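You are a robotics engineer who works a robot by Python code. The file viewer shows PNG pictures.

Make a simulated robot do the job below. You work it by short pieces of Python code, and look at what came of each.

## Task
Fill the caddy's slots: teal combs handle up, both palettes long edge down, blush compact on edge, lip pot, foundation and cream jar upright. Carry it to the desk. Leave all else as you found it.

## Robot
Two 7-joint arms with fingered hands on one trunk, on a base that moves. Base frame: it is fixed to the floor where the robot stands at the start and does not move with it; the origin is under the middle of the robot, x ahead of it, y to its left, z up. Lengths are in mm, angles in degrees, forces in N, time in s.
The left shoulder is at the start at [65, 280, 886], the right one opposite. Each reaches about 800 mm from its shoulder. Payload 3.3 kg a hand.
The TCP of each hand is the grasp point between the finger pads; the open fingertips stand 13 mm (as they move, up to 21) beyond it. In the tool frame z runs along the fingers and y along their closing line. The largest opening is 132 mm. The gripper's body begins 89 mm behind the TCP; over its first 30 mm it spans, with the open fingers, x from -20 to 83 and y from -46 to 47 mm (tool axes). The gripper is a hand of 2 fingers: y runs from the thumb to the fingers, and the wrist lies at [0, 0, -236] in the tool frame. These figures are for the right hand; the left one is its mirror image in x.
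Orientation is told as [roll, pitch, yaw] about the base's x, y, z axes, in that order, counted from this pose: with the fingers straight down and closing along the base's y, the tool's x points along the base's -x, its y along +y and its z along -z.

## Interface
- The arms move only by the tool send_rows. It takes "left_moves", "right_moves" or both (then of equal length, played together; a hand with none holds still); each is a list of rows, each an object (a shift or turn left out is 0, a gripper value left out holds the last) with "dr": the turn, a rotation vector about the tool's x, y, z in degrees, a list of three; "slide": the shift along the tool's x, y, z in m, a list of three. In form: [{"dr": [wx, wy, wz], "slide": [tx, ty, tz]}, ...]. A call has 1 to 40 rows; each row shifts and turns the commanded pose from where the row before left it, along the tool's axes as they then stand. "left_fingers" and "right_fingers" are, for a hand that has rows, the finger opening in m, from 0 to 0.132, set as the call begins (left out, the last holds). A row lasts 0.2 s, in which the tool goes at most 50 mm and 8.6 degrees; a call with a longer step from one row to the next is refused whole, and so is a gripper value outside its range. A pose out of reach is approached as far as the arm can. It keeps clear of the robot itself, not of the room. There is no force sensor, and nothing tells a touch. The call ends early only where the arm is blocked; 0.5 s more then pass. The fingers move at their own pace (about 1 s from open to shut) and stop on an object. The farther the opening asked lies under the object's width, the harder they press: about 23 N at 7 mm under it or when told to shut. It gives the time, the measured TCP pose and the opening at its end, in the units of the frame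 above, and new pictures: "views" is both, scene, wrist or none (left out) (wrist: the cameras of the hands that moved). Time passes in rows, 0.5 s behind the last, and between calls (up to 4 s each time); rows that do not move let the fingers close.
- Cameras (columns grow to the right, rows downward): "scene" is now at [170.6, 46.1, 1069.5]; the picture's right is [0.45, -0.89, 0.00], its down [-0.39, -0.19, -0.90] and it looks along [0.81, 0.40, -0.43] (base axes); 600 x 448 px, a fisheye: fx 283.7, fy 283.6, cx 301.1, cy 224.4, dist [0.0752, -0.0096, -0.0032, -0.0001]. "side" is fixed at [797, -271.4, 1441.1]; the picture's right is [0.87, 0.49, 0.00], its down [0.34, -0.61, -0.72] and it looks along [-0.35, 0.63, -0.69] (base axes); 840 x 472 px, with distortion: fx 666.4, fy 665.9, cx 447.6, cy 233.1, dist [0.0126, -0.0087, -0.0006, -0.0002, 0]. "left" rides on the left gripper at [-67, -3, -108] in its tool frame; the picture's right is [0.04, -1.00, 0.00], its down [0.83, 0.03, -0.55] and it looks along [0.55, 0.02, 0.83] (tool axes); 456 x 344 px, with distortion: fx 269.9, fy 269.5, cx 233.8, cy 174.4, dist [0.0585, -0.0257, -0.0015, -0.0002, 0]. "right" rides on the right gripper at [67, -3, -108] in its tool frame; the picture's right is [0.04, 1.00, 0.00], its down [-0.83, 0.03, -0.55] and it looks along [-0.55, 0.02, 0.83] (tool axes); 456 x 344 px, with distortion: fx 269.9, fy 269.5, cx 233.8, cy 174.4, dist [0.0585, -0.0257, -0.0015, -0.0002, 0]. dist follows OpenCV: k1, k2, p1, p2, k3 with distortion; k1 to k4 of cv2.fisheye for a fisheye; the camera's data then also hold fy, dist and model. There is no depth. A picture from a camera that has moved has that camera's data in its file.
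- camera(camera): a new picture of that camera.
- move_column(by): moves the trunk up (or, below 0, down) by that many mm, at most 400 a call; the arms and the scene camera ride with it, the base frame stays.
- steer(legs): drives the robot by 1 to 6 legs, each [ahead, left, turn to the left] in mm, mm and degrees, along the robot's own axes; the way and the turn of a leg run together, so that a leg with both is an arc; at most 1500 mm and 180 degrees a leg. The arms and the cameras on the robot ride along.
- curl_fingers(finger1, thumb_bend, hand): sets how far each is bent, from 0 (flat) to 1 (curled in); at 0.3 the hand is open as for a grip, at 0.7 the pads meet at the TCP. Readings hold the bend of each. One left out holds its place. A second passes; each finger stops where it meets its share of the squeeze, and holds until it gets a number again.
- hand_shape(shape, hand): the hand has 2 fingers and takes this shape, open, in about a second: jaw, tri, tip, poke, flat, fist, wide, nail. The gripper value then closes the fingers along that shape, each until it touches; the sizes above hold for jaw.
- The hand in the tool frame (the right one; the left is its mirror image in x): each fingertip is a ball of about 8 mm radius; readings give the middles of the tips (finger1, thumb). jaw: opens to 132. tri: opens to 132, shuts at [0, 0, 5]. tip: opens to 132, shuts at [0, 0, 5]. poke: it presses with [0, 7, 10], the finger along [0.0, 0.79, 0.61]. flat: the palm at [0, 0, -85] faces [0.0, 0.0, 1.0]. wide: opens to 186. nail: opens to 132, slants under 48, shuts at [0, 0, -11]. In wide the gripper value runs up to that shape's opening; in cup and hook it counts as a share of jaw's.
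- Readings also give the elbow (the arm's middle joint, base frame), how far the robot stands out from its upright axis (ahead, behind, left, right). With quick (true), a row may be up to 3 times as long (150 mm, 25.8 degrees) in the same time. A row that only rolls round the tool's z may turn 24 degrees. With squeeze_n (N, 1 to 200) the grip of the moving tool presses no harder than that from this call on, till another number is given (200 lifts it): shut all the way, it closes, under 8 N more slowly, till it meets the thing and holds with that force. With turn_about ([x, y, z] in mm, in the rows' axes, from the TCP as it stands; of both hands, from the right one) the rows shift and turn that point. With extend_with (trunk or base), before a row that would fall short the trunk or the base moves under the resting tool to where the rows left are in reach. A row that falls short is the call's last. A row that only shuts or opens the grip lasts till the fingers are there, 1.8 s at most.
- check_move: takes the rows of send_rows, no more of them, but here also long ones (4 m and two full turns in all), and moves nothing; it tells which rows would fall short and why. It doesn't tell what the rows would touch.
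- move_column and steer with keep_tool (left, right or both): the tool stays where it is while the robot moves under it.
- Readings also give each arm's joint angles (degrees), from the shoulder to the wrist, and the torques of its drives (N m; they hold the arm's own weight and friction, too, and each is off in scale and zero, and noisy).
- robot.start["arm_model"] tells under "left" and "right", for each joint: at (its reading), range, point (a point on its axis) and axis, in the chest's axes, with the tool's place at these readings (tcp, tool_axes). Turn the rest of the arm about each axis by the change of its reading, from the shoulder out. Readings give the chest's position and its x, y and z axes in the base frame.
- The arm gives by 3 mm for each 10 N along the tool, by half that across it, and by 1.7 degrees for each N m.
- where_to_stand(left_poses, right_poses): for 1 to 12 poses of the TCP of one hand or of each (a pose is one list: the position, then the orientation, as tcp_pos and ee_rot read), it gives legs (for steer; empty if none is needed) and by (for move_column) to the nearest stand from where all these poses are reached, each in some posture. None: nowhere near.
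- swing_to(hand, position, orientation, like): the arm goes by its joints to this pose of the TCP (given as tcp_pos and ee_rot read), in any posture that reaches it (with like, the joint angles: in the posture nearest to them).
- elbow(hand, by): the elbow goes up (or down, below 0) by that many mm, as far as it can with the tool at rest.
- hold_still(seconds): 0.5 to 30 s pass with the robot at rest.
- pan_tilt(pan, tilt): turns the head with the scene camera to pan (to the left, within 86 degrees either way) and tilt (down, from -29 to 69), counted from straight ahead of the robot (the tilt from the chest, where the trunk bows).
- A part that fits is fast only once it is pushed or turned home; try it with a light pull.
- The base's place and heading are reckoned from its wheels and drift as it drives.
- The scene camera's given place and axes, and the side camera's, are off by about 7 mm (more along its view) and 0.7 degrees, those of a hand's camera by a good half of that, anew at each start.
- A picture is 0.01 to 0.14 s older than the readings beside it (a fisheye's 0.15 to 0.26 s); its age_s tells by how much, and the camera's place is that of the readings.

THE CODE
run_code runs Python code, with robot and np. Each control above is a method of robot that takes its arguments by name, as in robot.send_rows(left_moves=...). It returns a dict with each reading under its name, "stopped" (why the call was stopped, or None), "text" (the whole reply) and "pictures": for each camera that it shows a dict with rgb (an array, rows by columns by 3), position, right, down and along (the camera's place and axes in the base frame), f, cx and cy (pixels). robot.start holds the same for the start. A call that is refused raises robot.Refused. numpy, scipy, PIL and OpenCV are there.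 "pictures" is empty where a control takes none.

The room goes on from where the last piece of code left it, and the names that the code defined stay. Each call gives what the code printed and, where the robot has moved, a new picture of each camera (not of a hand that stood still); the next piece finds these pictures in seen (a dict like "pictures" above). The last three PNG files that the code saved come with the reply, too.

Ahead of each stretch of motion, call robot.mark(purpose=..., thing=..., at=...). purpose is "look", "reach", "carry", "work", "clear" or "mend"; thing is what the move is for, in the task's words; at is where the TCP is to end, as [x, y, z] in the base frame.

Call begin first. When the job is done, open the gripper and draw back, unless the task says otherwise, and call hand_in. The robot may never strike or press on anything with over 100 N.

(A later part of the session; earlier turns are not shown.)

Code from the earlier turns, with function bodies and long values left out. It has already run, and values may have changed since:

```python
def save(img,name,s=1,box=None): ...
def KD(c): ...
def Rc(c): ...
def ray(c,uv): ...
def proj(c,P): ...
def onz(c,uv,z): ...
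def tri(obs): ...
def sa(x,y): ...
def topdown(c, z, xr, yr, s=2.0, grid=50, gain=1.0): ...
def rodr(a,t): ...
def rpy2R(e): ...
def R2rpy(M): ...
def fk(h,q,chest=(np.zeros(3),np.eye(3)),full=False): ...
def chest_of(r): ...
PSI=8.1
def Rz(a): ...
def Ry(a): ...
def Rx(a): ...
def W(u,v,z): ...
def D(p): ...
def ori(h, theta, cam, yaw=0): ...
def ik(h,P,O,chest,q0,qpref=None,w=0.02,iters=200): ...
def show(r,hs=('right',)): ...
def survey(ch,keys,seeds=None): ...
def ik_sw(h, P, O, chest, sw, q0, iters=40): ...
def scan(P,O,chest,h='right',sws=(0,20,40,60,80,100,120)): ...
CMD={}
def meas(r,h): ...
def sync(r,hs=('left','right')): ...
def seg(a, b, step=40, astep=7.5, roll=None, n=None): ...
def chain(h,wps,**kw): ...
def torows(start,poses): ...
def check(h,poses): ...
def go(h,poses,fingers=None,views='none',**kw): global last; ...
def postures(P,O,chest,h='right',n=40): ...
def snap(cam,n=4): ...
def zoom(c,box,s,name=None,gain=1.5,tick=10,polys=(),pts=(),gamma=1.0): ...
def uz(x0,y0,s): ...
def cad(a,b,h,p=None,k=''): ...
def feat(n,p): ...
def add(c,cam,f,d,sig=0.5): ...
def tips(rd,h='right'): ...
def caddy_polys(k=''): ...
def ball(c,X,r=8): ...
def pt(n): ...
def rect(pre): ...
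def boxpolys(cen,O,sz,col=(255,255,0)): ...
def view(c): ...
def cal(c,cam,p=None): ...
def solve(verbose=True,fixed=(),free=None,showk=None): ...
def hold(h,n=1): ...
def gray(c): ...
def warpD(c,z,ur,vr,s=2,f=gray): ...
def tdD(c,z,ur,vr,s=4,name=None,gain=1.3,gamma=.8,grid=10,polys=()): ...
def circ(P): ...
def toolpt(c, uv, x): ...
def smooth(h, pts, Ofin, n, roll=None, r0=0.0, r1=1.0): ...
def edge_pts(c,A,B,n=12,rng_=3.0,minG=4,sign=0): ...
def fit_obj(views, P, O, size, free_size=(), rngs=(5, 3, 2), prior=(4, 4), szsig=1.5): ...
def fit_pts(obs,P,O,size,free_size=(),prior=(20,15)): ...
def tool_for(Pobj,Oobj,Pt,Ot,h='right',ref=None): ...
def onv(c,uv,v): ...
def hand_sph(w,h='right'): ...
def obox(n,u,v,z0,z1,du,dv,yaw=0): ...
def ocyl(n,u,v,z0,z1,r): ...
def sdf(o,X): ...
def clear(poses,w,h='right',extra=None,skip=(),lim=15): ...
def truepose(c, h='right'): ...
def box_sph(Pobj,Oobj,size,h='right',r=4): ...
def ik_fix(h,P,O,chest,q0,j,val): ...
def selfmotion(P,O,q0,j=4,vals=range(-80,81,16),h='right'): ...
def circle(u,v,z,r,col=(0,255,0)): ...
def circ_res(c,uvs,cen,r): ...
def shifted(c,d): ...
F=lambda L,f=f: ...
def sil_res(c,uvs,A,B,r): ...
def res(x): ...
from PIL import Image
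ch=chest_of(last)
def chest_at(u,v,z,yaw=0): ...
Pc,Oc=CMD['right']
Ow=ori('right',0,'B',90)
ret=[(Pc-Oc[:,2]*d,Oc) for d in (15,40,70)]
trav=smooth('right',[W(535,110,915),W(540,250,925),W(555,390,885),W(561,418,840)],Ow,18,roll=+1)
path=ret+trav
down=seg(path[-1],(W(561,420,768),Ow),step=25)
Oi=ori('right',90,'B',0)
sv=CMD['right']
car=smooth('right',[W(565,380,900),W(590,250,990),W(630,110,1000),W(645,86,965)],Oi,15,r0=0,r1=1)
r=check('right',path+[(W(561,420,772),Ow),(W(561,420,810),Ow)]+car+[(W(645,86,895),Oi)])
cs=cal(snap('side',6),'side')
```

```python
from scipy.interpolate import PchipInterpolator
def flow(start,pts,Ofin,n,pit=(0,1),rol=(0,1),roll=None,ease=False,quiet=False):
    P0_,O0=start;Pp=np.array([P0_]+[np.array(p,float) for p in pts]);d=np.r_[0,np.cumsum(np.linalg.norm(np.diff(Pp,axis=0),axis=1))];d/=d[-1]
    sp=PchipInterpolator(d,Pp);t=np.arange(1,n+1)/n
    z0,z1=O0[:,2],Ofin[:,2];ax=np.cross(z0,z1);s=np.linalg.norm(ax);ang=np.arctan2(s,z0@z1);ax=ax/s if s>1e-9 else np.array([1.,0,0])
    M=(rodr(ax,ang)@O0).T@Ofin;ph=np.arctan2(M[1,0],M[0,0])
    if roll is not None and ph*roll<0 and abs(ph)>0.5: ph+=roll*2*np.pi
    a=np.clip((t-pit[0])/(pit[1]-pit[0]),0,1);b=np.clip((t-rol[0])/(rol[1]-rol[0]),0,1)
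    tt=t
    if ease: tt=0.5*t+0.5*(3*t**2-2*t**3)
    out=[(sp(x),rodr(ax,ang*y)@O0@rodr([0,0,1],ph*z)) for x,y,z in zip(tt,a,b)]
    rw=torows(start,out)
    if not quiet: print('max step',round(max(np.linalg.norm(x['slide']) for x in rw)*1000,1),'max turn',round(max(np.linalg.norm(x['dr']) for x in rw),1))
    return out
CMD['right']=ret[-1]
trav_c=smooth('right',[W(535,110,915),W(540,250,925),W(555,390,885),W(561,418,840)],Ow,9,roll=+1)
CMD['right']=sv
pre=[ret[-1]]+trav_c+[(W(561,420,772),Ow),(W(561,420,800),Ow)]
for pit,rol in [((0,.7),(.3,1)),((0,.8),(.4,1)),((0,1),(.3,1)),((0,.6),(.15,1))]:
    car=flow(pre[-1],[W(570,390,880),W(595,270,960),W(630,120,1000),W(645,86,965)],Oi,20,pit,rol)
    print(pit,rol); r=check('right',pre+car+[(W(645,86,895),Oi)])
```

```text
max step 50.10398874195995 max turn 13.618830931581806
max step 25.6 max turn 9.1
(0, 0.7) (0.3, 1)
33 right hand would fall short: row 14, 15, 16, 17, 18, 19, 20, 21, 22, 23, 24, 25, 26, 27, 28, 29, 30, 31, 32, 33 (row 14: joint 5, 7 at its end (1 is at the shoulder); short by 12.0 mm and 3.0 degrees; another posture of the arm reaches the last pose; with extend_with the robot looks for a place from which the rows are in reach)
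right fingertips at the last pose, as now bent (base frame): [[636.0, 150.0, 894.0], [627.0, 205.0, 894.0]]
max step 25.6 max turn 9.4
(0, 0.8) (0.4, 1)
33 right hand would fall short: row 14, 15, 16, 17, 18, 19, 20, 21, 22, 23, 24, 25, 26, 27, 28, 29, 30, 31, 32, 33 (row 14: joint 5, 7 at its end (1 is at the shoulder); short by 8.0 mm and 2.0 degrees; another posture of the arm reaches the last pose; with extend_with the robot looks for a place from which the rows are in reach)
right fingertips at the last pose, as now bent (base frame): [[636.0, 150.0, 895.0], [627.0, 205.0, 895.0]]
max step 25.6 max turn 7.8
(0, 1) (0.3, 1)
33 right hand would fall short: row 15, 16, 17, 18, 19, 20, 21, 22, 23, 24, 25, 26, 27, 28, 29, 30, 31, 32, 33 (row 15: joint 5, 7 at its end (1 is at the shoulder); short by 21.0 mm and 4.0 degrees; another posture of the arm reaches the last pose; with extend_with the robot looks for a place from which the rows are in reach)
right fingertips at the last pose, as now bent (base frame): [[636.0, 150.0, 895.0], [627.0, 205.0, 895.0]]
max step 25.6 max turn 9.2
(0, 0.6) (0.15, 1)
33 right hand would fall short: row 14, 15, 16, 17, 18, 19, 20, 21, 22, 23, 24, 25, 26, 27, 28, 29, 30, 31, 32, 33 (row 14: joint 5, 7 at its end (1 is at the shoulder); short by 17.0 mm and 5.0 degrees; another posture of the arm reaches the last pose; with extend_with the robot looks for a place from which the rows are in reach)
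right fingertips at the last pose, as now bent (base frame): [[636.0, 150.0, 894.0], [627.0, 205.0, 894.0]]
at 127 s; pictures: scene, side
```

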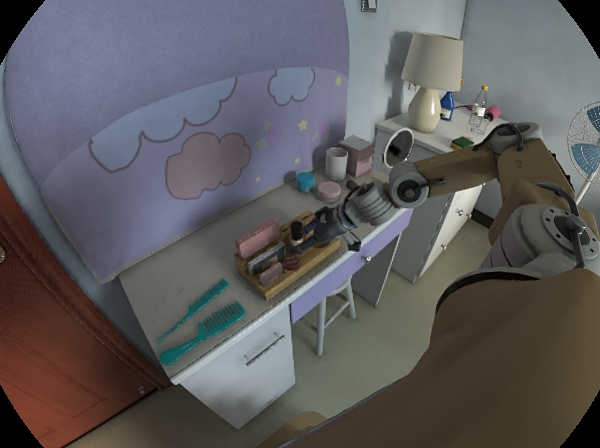

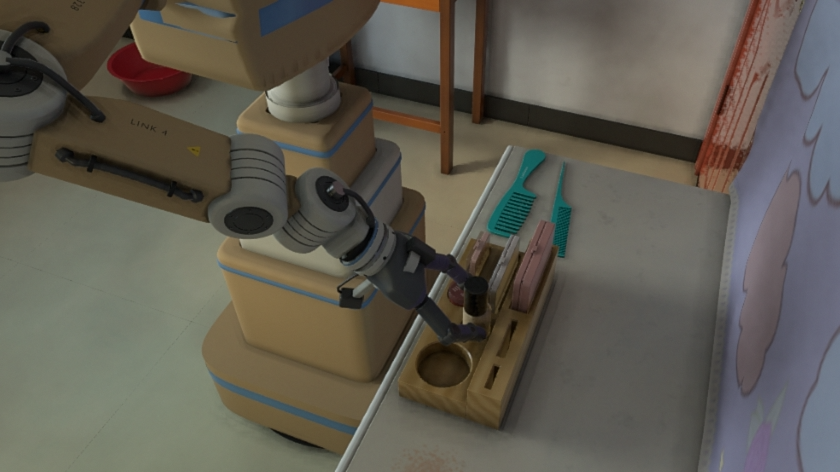

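```python
qa,e=ik_fix('right',W(561,420,800),Ow,ch,[85,-6,-99,61,-79,-2,157],4,-79);print(qa.round(),e)
qb,e=ik_fix('right',W(645,86,990),Oi,ch,[32,71,-79,122,60,-28,135],2,-79);print(qb.round(),e)
def dv(x): return (Rz(-PSI)@x)
for t in np.linspace(0,1,11):
    P,O=fk('right',qa+(qb-qa)*t,ch)
    print(round(t,1),D(P).round(),'z',dv(O[:,2]).round(2),'head',dv(-O[:,0]).round(2),'tip',D(P-130*O[:,0]).round())
```

```text
[  92.   -5. -102.   66.  -79.    5.  162.] 3.7288115050006075e-12
[ 36.  74. -79. 126.  57. -32. 136.] 4.260494952896655e-13
0.0 [561. 420. 800.] z [-0.  0. -1.] head [ 0. -1.  0.] tip [561. 290. 800.]
0.1 [569. 453. 777.] z [ 0.   0.2 -1. ] head [ 0.  -1.  -0.2] tip [570. 327. 746.]
0.2 [580. 478. 772.] z [ 0.1  0.5 -0.9] head [-0.  -0.9 -0.5] tip [578. 362. 713.]
0.3 [597. 488. 782.] z [ 0.2  0.6 -0.8] head [-0.1 -0.8 -0.6] tip [591. 388. 699.]
0.4 [620. 479. 802.] z [ 0.3  0.7 -0.6] head [-0.1 -0.6 -0.8] tip [608. 397. 702.]
0.5 [644. 448. 830.] z [ 0.5  0.7 -0.5] head [-0.1 -0.5 -0.9] tip [629. 385. 717.]
0.6 [666. 397. 860.] z [ 0.7  0.7 -0.3] head [-0.1 -0.3 -0.9] tip [650. 352. 739.]
0.7 [679. 329. 891.] z [ 0.8  0.6 -0.2] head [-0.1 -0.2 -1. ] tip [665. 300. 766.]
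0.8 [681. 251. 923.] z [ 0.9  0.4 -0.1] head [-0.1 -0.1 -1. ] tip [670. 234. 795.]
0.9 [669. 167. 956.] z [ 1.   0.2 -0.1] head [-0.1 -0.1 -1. ] tip [664. 160. 826.]
1.0 [645.  86. 990.] z [ 1.  0. -0.] head [ 0. -0. -1.] tip [645.  86. 860.]
at 127 s; pictures: none, as the robot has not moved
```

```python
def carry_comb(P0,yaw0,Pend,n=18,yaw1=0,th1=90,via=None):
    t=np.arange(0,n+1)/n;d0=D(P0);d1=D(Pend)
    T=[0,.15,.35,.6,.82,1]
    U=PchipInterpolator(T,[d0[0],d0[0]+2,d0[0]+.2*(d1[0]-d0[0]),d0[0]+.6*(d1[0]-d0[0]),d1[0],d1[0]])
    V=PchipInterpolator(T,[d0[1],d0[1]-3,d0[1]-25,d0[1]-150,d1[1]+50,d1[1]])
    Z=PchipInterpolator(T,[d0[2],d0[2]+65,d0[2]+155,1015,1020,d1[2]])
    th=th1*np.clip(t/0.75,0,1);yw=yaw0+(yaw1-yaw0)*np.clip((t-.2)/.8,0,1)
    out=[(W(U(a),V(a),Z(a)),ori('right',b,'B',c)) for a,b,c in zip(t,th,yw)]
    rw=torows(out[0],out[1:]);print('max step',round(max(np.linalg.norm(x['slide']) for x in rw)*1000,1),'max turn',round(max(np.linalg.norm(x['dr']) for x in rw),1))
    return out[1:]
car=carry_comb(W(561,420,795),90,W(645,86,985),20)
comb_s=np.array([(x,y,-8,4) for x in (-130,-100,-70,-30) for y in (-15,8,32)]+[(88,0,-8,4),(70,15,-8,4),(70,-15,-8,4)],float)
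clear(car,14,extra=comb_s,lim=50)
r=check('right',pre+car+[(W(645,86,895),Oi)])
# tail comb too
Ot=ori('right',0,'B',97)
car2=carry_comb(W(623,415,795),97,W(645,32,985),20)
r=check('right',[ret[-1]]+trav_c+[(W(623,415,830),Ot),(W(623,415,770),Ot),(W(623,415,795),Ot)]+car2+[(W(645,32,895),Oi)])
```

```text
max step 35.7 max turn 8.2
clear {'table': (48.4, 0, [0.0, 15.0, 5.0]), 'cad1': (49.3, 0, [-130.0, 32.0, -8.0]), 'cad2': (35.0, 19, [-130.0, -15.0, -8.0]), 'pink': (9.7, 18, [-130.0, -15.0, -8.0]), 'dark': (46.0, 19, [-130.0, -15.0, -8.0]), 'found': (17.5, 18, [-130.0, -15.0, -8.0])}
33 right hand would fall short: row 20, 21, 22 (row 20: joint 5, 7 at its end (1 is at the shoulder); short by 8.0 mm and 3.0 degrees; another posture of the arm reaches the last pose; with extend_with the robot looks for a place from which the rows are in reach)
right fingertips at the last pose, as now bent (base frame): [[636.0, 150.0, 894.0], [627.0, 206.0, 895.0]]
max step 48.5 max turn 8.5
34 right hand would fall short: row 12 (row 12: the arm would meet the robot's body; short by 17.0 mm and 0.0 degrees; another posture of the arm reaches the last pose; with extend_with the robot looks for a place from which the rows are in reach)
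right fingertips at the last pose, as now bent (base frame): [[643.0, 97.0, 895.0], [635.0, 152.0, 895.0]]
at 127 s; pictures: scene, side
```

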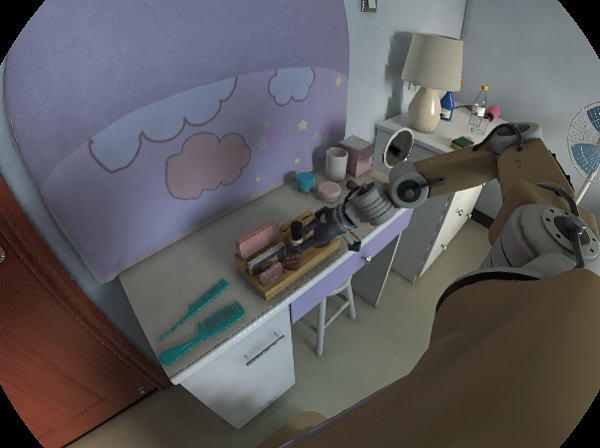

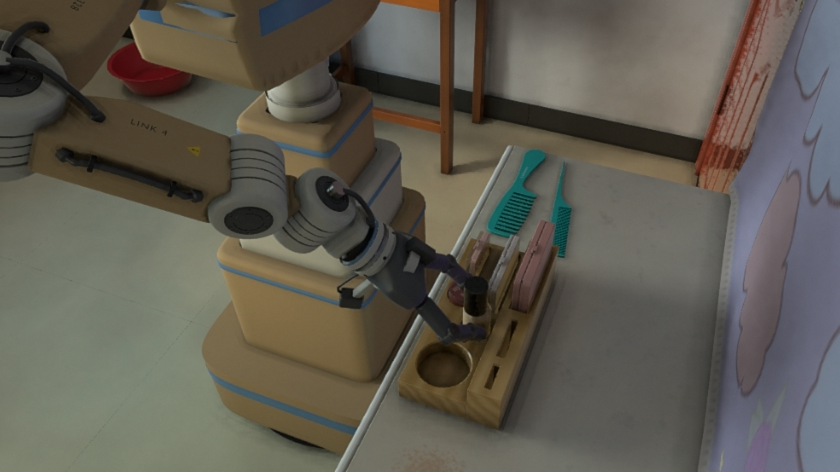

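```python
for (bu,bv,cz) in [(147,620,1149),(147,680,1149),(180,680,1149),(180,740,1149)]:
    c_=chest_at(bu,bv,cz)
    print('=== base',bu,bv,cz)
    for nm,P,O in [('wide pick',W(561,420,770),ori('right',0,'B',90)),('tail pick',W(623,415,770),ori('right',0,'B',97)),('mid',W(600,370,960),ori('right',50,'B',65)),
               ('wide hover',W(645,86,990),ori('right',90,'B',0)),('tail ins',W(645,32,900),ori('right',90,'B',0))]:
        print(nm)
        for m,q,e in postures(P,O,c_,'right',n=30)[:3]: print('   ',round(m),q.round(0),e.round(0))
```

```text
=== base 147 620 1149
wide pick
    6 [  87.   22. -100.   86.  -78.   -4.  154.] [ 457.  255. 1119.]
tail pick
    21 [  98.   10. -126.   68.  -59.   18.  143.] [ 469.  308. 1162.]
    9 [  89.   13. -105.   61.  -75.    5.  131.] [ 467.  298. 1126.]
    2 [  37.   -7.   -4.   77.  -10. -113.    9.] [368. 377. 929.]
mid
    15 [ 61.  62. -41. 104. -69.  14. 155.] [ 321.   90. 1087.]
    14 [ 71.  66. -56. 105. -60.  17. 158.] [ 315.   82. 1111.]
    12 [ 81.  68. -72. 106. -53.  20. 160.] [ 311.   78. 1132.]
wide hover
    37 [ -6.  34.  37. 107. -33.  -8. 133.] [169. 162. 915.]
    32 [  6.  23.  49. 105. -52. -13. 124.] [214. 206. 890.]
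    27 [-19.  51.  23. 108.  -6.  -4. 145.] [139. 105. 977.]
tail ins
    51 [ -3.  34.  35.  81. -33.  12. 119.] [182. 162. 915.]
    42 [ -9.  42.  23.  83. -16.  15. 130.] [164. 136. 938.]
    38 [  4.  28.  45.  78. -46.   7. 110.] [205. 184. 901.]
=== base 147 680 1149
wide pick
    10 [  90.   31. -105.   90.  -74.   -2.  149.] [ 440.  270. 1131.]
tail pick
    14 [  93.   22. -112.   66.  -70.    9.  129.] [ 458.  315. 1140.]
    5 [ 86.  23. -98.  62. -79.  -0. 123.] [ 456.  312. 1116.]
    1 [  37.   -1.   -1.   79.   -1. -114.   -4.] [366. 406. 924.]
mid
    19 [ 95.  73. -89.  99. -50.  30. 153.] [ 288.  127. 1153.]
    13 [ 63.  67. -43.  95. -71.  23. 145.] [ 301.  137. 1103.]
    10 [-49. 111.  40. 101. -26.  35. 162.] [ 287.  133. 1207.]
wide hover
    34 [ -9.  45.  35.  94. -27.   4. 138.] [164. 180. 954.]
    24 [-18.  55.  27.  95.  -9.   6. 148.] [147. 152. 994.]
    20 [ 15.  27.  58.  89. -64. -11. 116.] [249. 245. 909.]
tail ins
    51 [  2.  44.  30.  63. -33.  23. 120.] [201. 185. 950.]
    39 [  7.  41.  39.  60. -45.  19. 110.] [217. 195. 941.]
    33 [ -5.  53.  13.  67.  -8.  27. 139.] [185. 163. 974.]
=== base 180 680 1149
wide pick
    8 [  89.   35. -103.  100.  -76.   -5.  155.] [ 464.  253. 1126.]
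tail pick
    14 [  93.   27. -111.   81.  -70.    4.  137.] [ 482.  288. 1143.]
    6 [ 87.  29. -99.  78. -78.  -2. 133.] [ 479.  284. 1120.]
mid
    20 [ 66.  77. -54. 106. -59.  26. 152.] [ 296.  119. 1125.]
    19 [ 79.  79. -70. 107. -54.  27. 153.] [ 293.  118. 1138.]
    17 [ 97.  80. -92. 107. -48.  29. 155.] [ 291.  117. 1154.]
wide hover
    40 [ -7.  36.  49.  98. -44.   1. 132.] [196. 211. 924.]
    26 [  3.  30.  57.  96. -58.  -4. 125.] [231. 233. 907.]
    24 [-27.  52.  36. 100. -11.   7. 148.] [149. 160. 991.]
tail ins
    49 [ -6.  42.  37.  69. -35.  23. 121.] [205. 189. 943.]
    37 [-13.  49.  26.  72. -16.  27. 135.] [189. 172. 964.]
    30 [  4.  37.  51.  64. -54.  15. 106.] [235. 207. 928.]
=== base 180 740 1149
wide pick
    12 [  92.   44. -108.  101.  -72.   -3.  146.] [ 439.  275. 1139.]
    0 [ 80.  45. -89.  98. -84. -10. 143.] [ 431.  271. 1101.]
tail pick
    20 [  98.   34. -120.   81.  -64.    8.  131.] [ 466.  316. 1158.]
    4 [ 85.  37. -94.  76. -80.  -4. 123.] [ 459.  307. 1113.]
mid
    27 [ 96.  81. -89.  96. -57.  37. 142.] [ 283.  175. 1153.]
    24 [ 85.  81. -76.  95. -60.  36. 141.] [ 285.  175. 1145.]
    20 [-33. 104.  25.  99. -34.  42. 152.] [ 279.  178. 1200.]
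wide hover
    40 [ -8.  47.  47.  82. -40.  13. 132.] [199. 233. 962.]
    33 [-15.  51.  41.  84. -28.  16. 139.] [181. 220. 981.]
    27 [  4.  40.  56.  78. -57.   5. 121.] [234. 252. 942.]
tail ins
    44 [  3.  55.  21.  46. -29.  40. 125.] [240. 214. 990.]
    30 [ 14.  54.  30.  32. -52.  36. 103.] [268. 214. 998.]
    22 [ -2.  60.   4.  50.  -0.  42. 150.] [ 228.  206. 1001.]
at 127 s; pictures: none, as the robot has not moved
```

```python
ev=Rz(PSI)@np.array([0,1.,0]);eu=Rz(PSI)@np.array([1.,0,0])
sh=175
retp=(W(540,72,882),Oc)
def shf(ps,s): return [(p-ev*s,o) for p,o in ps]
st=(retp[0]+ev*sh,Oc)
tr=flow(st,[W(545,330,885),W(561,418,840)],Ow,8,roll=+1,quiet=True)
r=check('right',[retp]+shf(tr+[(W(561,420,768),Ow),(W(561,420,795),Ow)]+car+[(W(645,86,895),Oi)],sh))
tr2=flow(st,[W(565,330,885),W(623,415,840)],Ot,8,roll=+1,quiet=True)
r=check('right',[retp]+shf(tr2+[(W(623,415,768),Ot),(W(623,415,795),Ot)]+car2+[(W(645,32,895),Oi)],sh))
clear([(retp[0]+ev*s,Oc) for s in range(0,sh+1,10)],40,lim=80)
```

```text
32 right hand would fall short: row 26, 27, 30, 31, 32 (row 26: joint 3, 7 at its end (1 is at the shoulder); short by 9.0 mm and 2.0 degrees; another posture of the arm reaches the last pose; with extend_with the robot looks for a place from which the rows are in reach)
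right fingertips at the last pose, as now bent (base frame): [[661.0, -23.0, 894.0], [652.0, 32.0, 894.0]]
32 right hand would fall short: row 25, 26, 27, 28, 29, 30, 31, 32 (row 25: joint 7 at its end (1 is at the shoulder); short by 23.0 mm and 4.0 degrees; another posture of the arm reaches the last pose; with extend_with the robot looks for a place from which the rows are in reach)
right fingertips at the last pose, as now bent (base frame): [[668.0, -77.0, 894.0], [659.0, -21.0, 894.0]]
clear {'pink': (72.4, 17, [0.0, -28.0, 5.0]), 'dark': (63.1, 17, [0.0, -28.0, 5.0]), 'blush': (52.6, 13, [0.0, -28.0, 5.0]), 'lip': (70.5, 11, [0.0, -28.0, 5.0]), 'found': (22.3, 5, [0.0, -28.0, 5.0])}
at 127 s; pictures: scene, side
```

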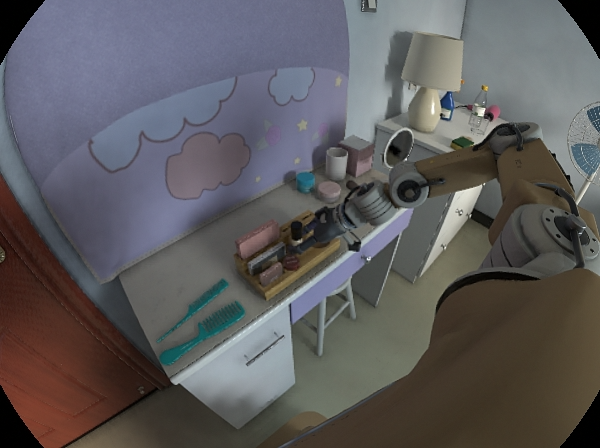

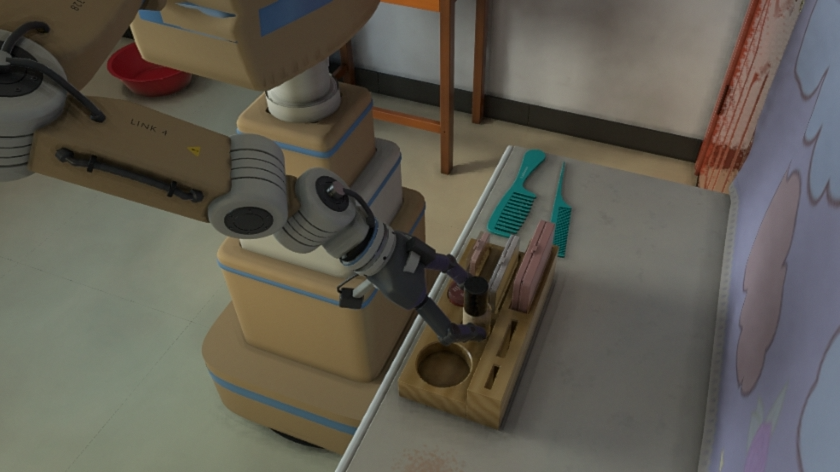

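```python
def carry_comb(P0,yaw0,Pend,n=20,yaw1=0,th1=90,tp=.75,ty=(.2,1),cam='B',U2=None,zt=1015,quiet=True):
    t=np.arange(0,n+1)/n;d0=D(P0);d1=D(Pend)
    T=[0,.15,.35,.6,.82,1]
    U=PchipInterpolator(T,U2 or [d0[0],d0[0]+2,d0[0]+.2*(d1[0]-d0[0]),d0[0]+.6*(d1[0]-d0[0]),d1[0],d1[0]])
    V=PchipInterpolator(T,[d0[1],d0[1]-3,d0[1]-25,d0[1]-150,d1[1]+50,d1[1]])
    Z=PchipInterpolator(T,[d0[2],d0[2]+65,d0[2]+150,zt,zt+5,d1[2]])
    th=th1*np.clip(t/tp,0,1);yw=yaw0+(yaw1-yaw0)*np.clip((t-ty[0])/(ty[1]-ty[0]),0,1)
    out=[(W(U(a),V(a),Z(a)),ori('right',b,cam,c)) for a,b,c in zip(t,th,yw)]
    rw=torows(out[0],out[1:])
    if not quiet:print('max step',round(max(np.linalg.norm(x['slide']) for x in rw)*1000,1),'max turn',round(max(np.linalg.norm(x['dr']) for x in rw),1))
    return out[1:]
def chk(poses):
    r=robot.check_move(right_moves=torows(CMD['right'],poses));t=r['text'].split('\n')[0]
    return 'OK' if 'every row' in t else t[29:150]
for sh in (70,110,150):
    st=(retp[0]+ev*sh,Oc)
    tr=flow(st,[W(545,330,885),W(561,418,840)],Ow,8,roll=+1,quiet=True)
    tr2=flow(st,[W(565,330,885),W(623,415,840)],Ot,8,roll=+1,quiet=True)
    for tp,ty in [(.75,(.2,1)),(.55,(.3,1)),(.55,(.2,.8))]:
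        c1=carry_comb(W(561,420,795),90,W(645,86,985),tp=tp,ty=ty);c2=carry_comb(W(623,415,795),97,W(645,32,985),tp=tp,ty=ty)
        print(sh,tp,ty,'wide',chk([retp]+shf(tr+[(W(561,420,768),Ow),(W(561,420,795),Ow)]+c1+[(W(645,86,895),Oi)],sh)))
        print(sh,tp,ty,'tail',chk([retp]+shf(tr2+[(W(623,415,768),Ot),(W(623,415,795),Ot)]+c2+[(W(645,32,895),Oi)],sh)))
```

```text
70 0.75 (0.2, 1) wide OK
70 0.75 (0.2, 1) tail OK
70 0.55 (0.3, 1) wide OK
70 0.55 (0.3, 1) tail OK
70 0.55 (0.2, 0.8) wide OK
70 0.55 (0.2, 0.8) tail OK
110 0.75 (0.2, 1) wide OK
110 0.75 (0.2, 1) tail row 26, 27, 32 (row 26: joint 3, 7 at its end (1 is at the shoulder); short by 20.0 mm and 4.0 degrees; another posture o
110 0.55 (0.3, 1) wide OK
110 0.55 (0.3, 1) tail OK
110 0.55 (0.2, 0.8) wide OK
110 0.55 (0.2, 0.8) tail OK
150 0.75 (0.2, 1) wide OK
150 0.75 (0.2, 1) tail row 26, 27, 28, 29, 30, 31, 32 (row 26: joint 3, 7 at its end (1 is at the shoulder); short by 47.0 mm and 8.0 degrees; a
150 0.55 (0.3, 1) wide OK
150 0.55 (0.3, 1) tail OK
150 0.55 (0.2, 0.8) wide OK
150 0.55 (0.2, 0.8) tail row 30, 31, 32 (row 30: joint 3, 7 at its end (1 is at the shoulder); short by 9.0 mm and 0.0 degrees; another posture of
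at 127 s; pictures: scene, side
```

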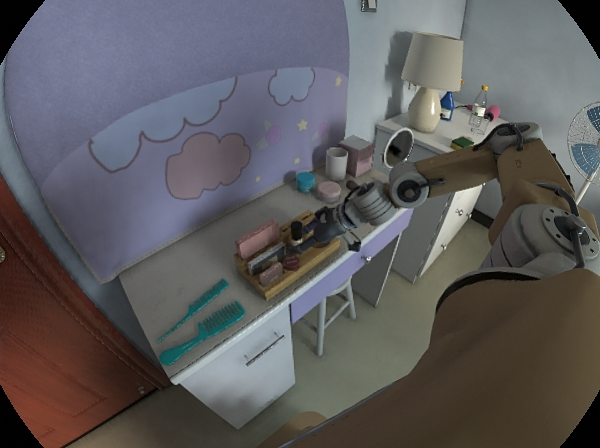

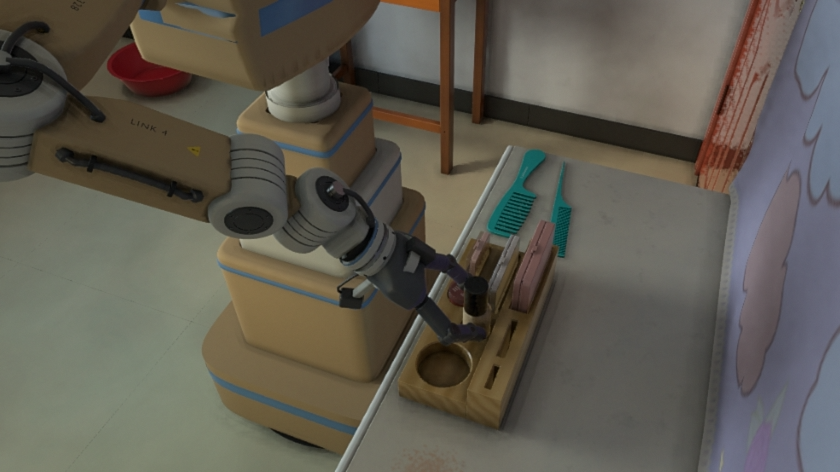

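```python
robot.mark(purpose='clear',thing='foundation',at=[float(x) for x in retp[0]])
ps=[(Pc-Oc[:,2]*d,Oc) for d in (12,35,62)]+[retp]
r=go('right',ps)
robot.mark(purpose='reach',thing='wide teal comb',at=[float(x) for x in W(561,420,768)])
b0=np.array(r['robot x, y, heading'])
r=robot.steer(legs=[[0,90,0]]);last=r;show(r,('right','left'))
print('moved',np.array(r['robot x, y, heading'])-b0)
```

```text
stopped: None t 128.5
right tcpD [539.4  75.3 884. ] rot [0.6, -45.0, 30.4] w 40.7 tips [[-0.4, 27.4, 4.5], [-0.1, -28.0, 4.9]] q [101.9, 98.6, -111.6, 128.5, -35.7, -10.8, -1.0] tq [4.34, -0.9, 6.25, -0.79, 0.92, -0.02, -0.01] elbD [ 165.4 -100.5 1135.7]
base [78.4, 493.2, 8.0] chest [90.8, 490.3, 1147.6] [0.9886, 0.1445, -0.0414] travel [-431.0, 330.0]
errD [-0.6  3.3  2. ] ang 0.51
stopped: None t 130.2
right tcpD [541.2 164.4 884.3] rot [0.4, -44.8, 30.8] w 40.7 tips [[-0.4, 27.4, 4.5], [-0.1, -28.0, 4.9]] q [101.9, 98.5, -111.4, 128.6, -36.1, -10.8, -1.0] tq [3.84, -1.11, 5.9, -0.58, 1.06, -0.14, -0.07] elbD [ 162.7   -8.5 1139.4]
left tcpD [ 378.   820.5 1113.7] rot [0.1, -0.1, 8.3] w 131.8 tips [[0.9, 74.1, 4.9], [0.5, -74.7, 4.7]] q [0.1, 146.6, 50.1, 129.7, -59.3, 63.4, -91.9] tq [3.85, 3.0, 1.81, -4.7, -0.03, -0.03, -0.05] elbD [ 204.2  983.2 1403.9]
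base [72.2, 577.2, 8.2] chest [77.5, 578.6, 1148.4] [0.9885, 0.145, -0.0417] travel [-430.0, 330.0]
moved [-6.2 84.   0.2]
at 130 s; pictures: scene, right, left, side
```

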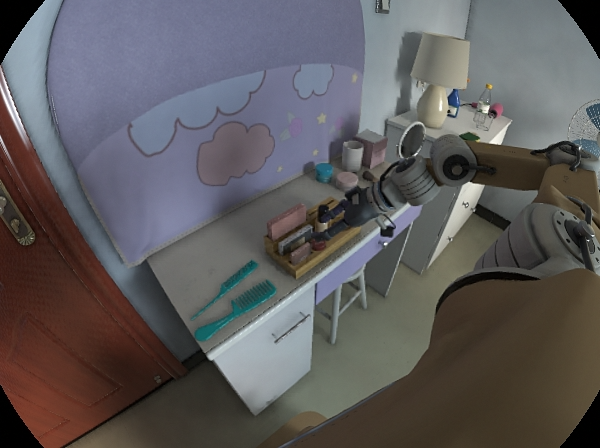

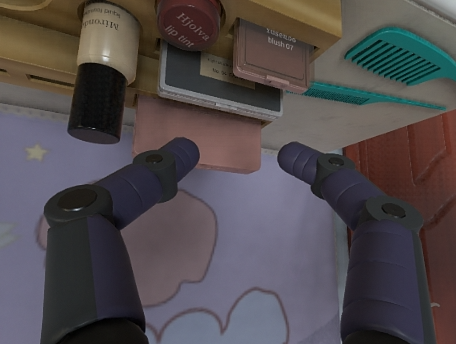

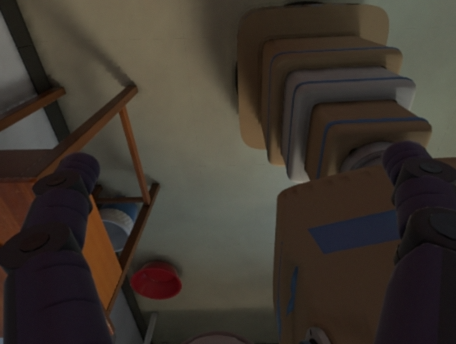

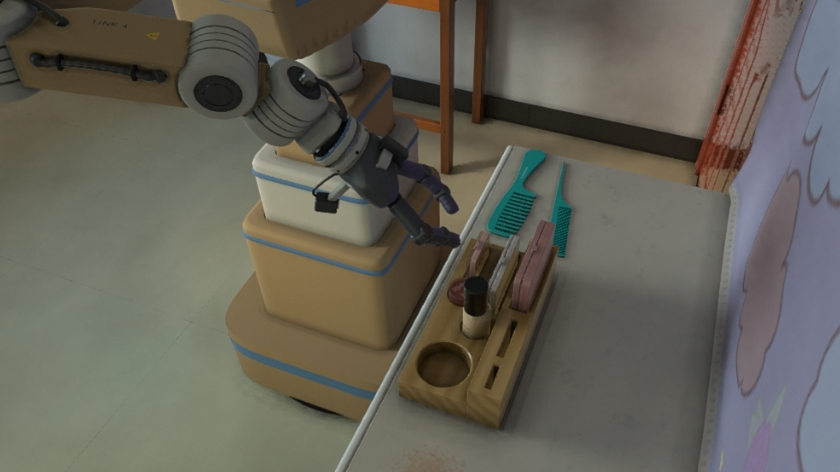

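```python
sync(last)
tr=flow(CMD['right'],[W(548,300,890),W(558,395,865),W(560,419,830)],Ow,16,roll=+1,ease=True)
clear(tr,40,lim=40)
res=chk(tr);print(res)
if res=='OK':
    r=go('right',tr)
    r=robot.hand_shape(shape='nail',hand='right');last=r;show(r)
    cr=cal(snap('right',3),'right');cs=cal(snap('side',4),'side')
    tdD(cr,760,(510,680),(260,520),5,'r_top.png',gain=1.3)
    zoom(cs,(400,60,620,300),5,'s.png',gain=1.4,gamma=.8,pts=tips(last))
```

```text
max step 22.8 max turn 7.6
clear {}
OK
stopped: None t 134.5
right tcpD [559.3 418.7 829.1] rot [0.0, 0.1, -81.9] w 40.8 tips [[-0.4, 27.4, 4.5], [-0.1, -28.0, 4.9]] q [103.0, 12.9, -110.0, 90.1, -72.3, 10.3, 167.2] tq [15.0, 1.56, 5.4, -2.24, -0.05, -0.04, -0.07] elbD [ 466.5  242.8 1192.4]
base [72.2, 577.0, 8.2] chest [79.4, 580.8, 1147.4] [0.9885, 0.145, -0.0435] travel [-430.0, 330.0]
errD [-0.7 -0.3 -0.9] ang 0.1
stopped: None t 135.4
right tcpD [559.3 418.8 829.1] rot [-0.1, 0.1, -81.9] w 131.7 tips [[-0.1, 73.6, 5.5], [0.2, -74.1, 5.3]] q [103.0, 12.9, -110.0, 90.1, -72.3, 10.3, 167.2] tq [15.19, 1.28, 5.31, -2.15, -0.04, -0.06, -0.05] elbD [ 466.5  242.8 1192.4]
base [72.2, 577.0, 8.2] chest [79.4, 580.9, 1147.4] [0.9885, 0.1449, -0.0435] travel [-430.0, 330.0]
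at 135 s; pictures: scene, right, side, r_top.png, s.png
```

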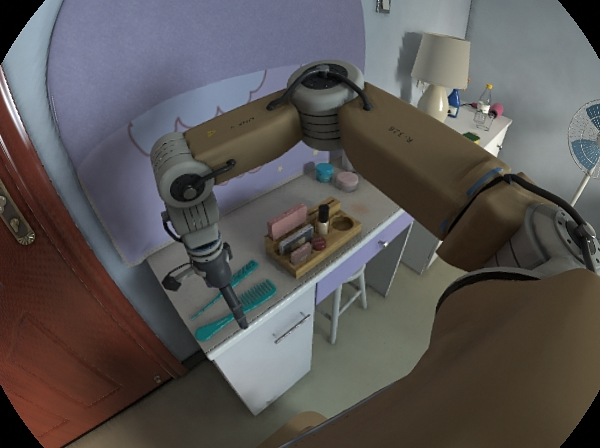

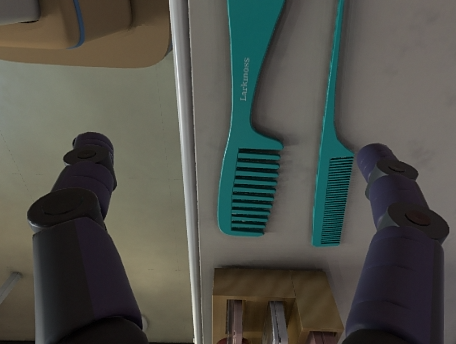

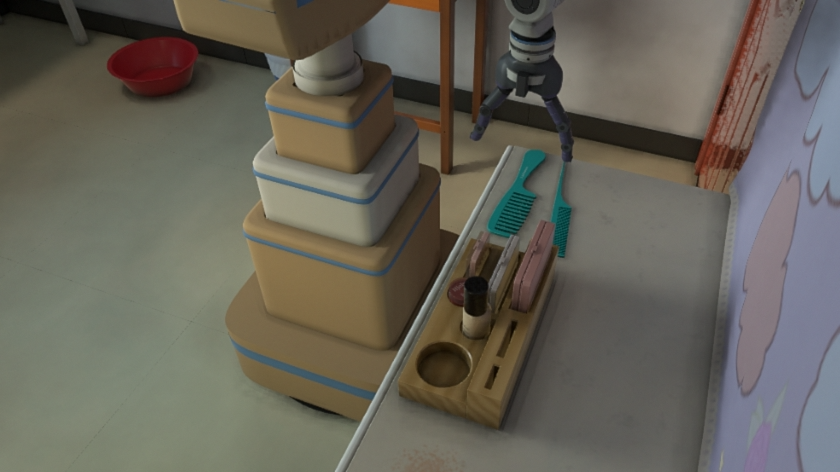

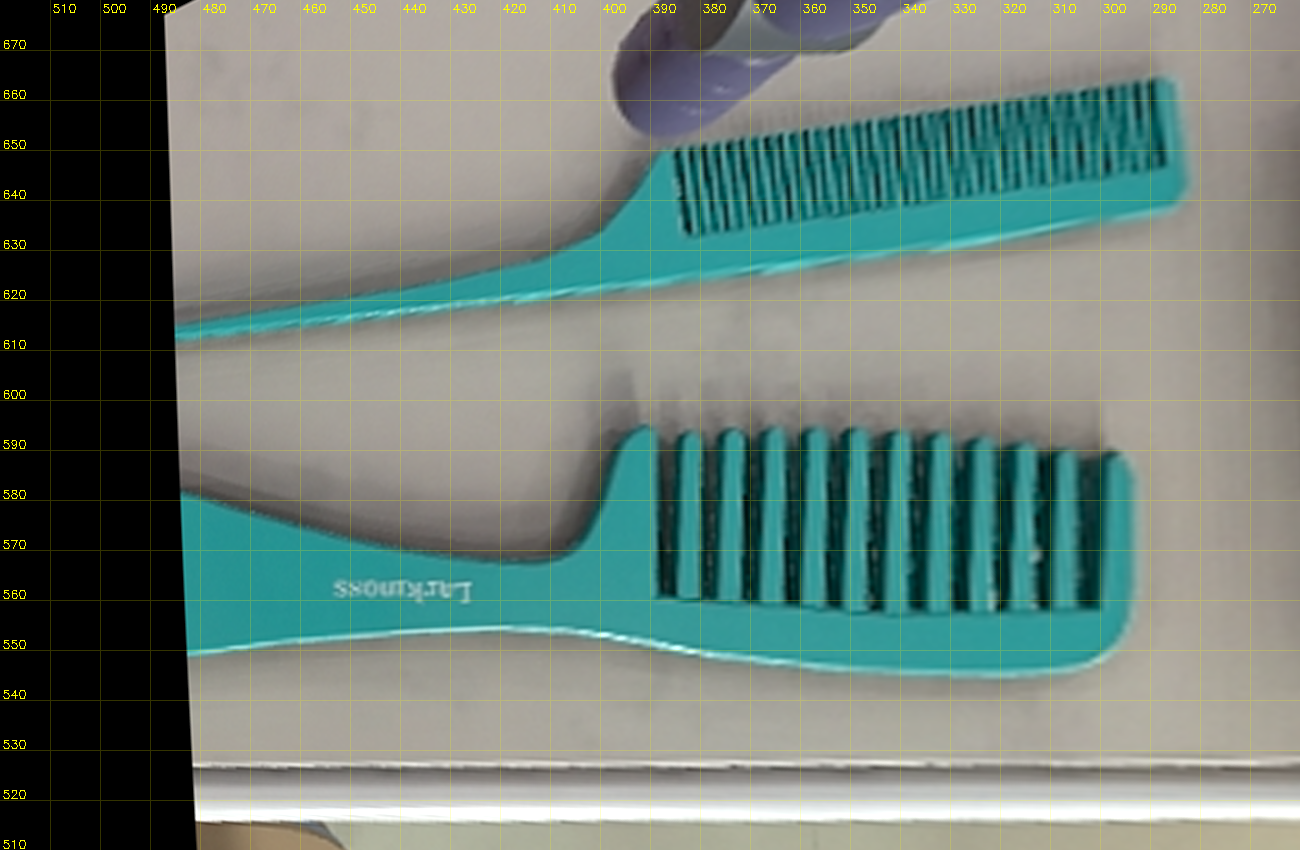

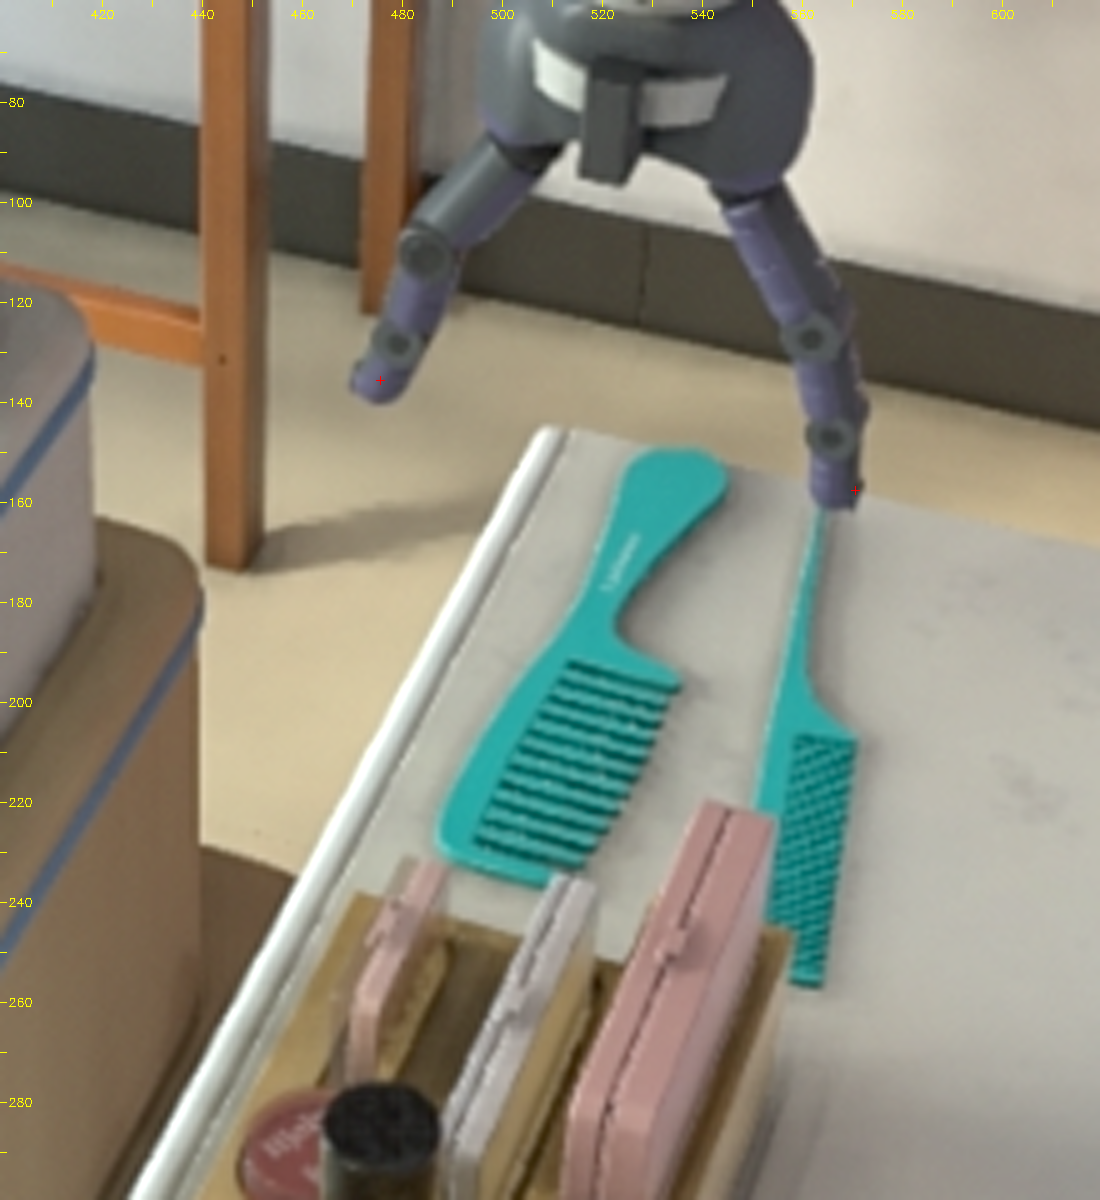

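```python
x=robot.camera(camera='right');print([k for k in x.keys()])
cr_hover=cr
a=zoom(cr,(40,110,150,240),6,None,gain=1.6,gamma=.7,pts=tips(last));b=zoom(cr,(335,120,445,250),6,None,gain=1.6,gamma=.7,pts=tips(last))
Image.fromarray(np.hstack([a,b])).save('tips.png')
```

```text
['stopped', 'text', 'taken', 'pictures']
at 135 s; pictures: tips.png
```

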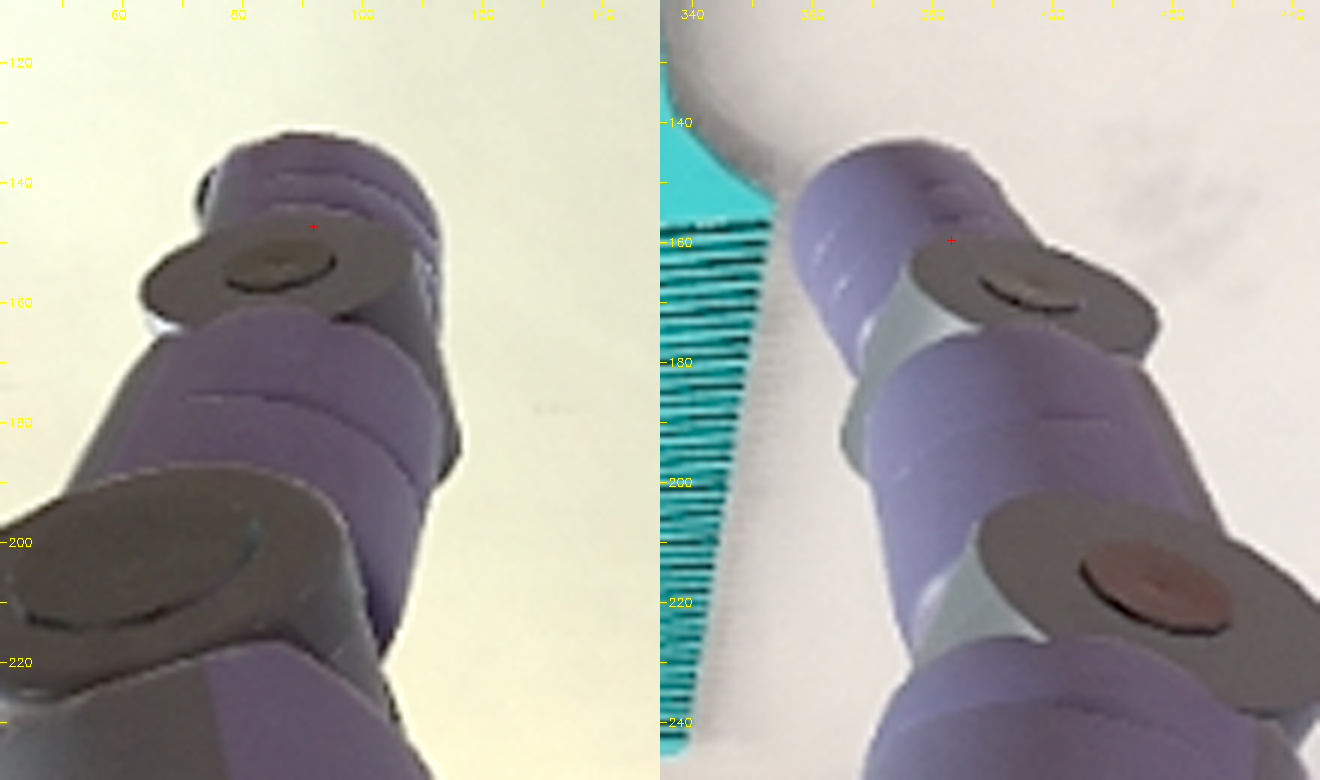

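```python
ps=seg(CMD['right'],(W(561.3,417,776),Ow),n=6)
r=go('right',ps,fingers=25)
cr=cal(snap('right',3),'right');cs=cal(snap('side',4),'side')
zoom(cr,(130,40,340,260),5,'r.png',gain=1.4,gamma=.8,pts=tips(last))
zoom(cs,(470,130,580,240),9,'s.png',gain=1.4,gamma=.8,pts=tips(last))
print([D(t).round(1) for t in tips(last)])
```

```text
stopped: None t 137.1
right tcpD [560.6 415.8 775. ] rot [-0.1, 0.0, -81.9] w 43.7 tips [[0.4, 22.0, -10.6], [0.1, -33.3, -9.7]] q [96.3, 11.6, -114.3, 85.8, -66.8, 5.6, 164.7] tq [15.71, 1.62, 5.52, -1.65, 0.0, -0.12, 0.0] elbD [ 467.3  250.5 1162.1]
base [72.2, 577.0, 8.2] chest [79.7, 580.2, 1150.0] [0.9885, 0.1449, -0.0427] travel [-430.0, 330.0]
errD [-0.7 -1.2 -1. ] ang 0.1
[array([582.6, 416.2, 785.6]), array([527.3, 415.9, 784.8])]
at 137 s; pictures: scene, right, side, r.png, s.png
```

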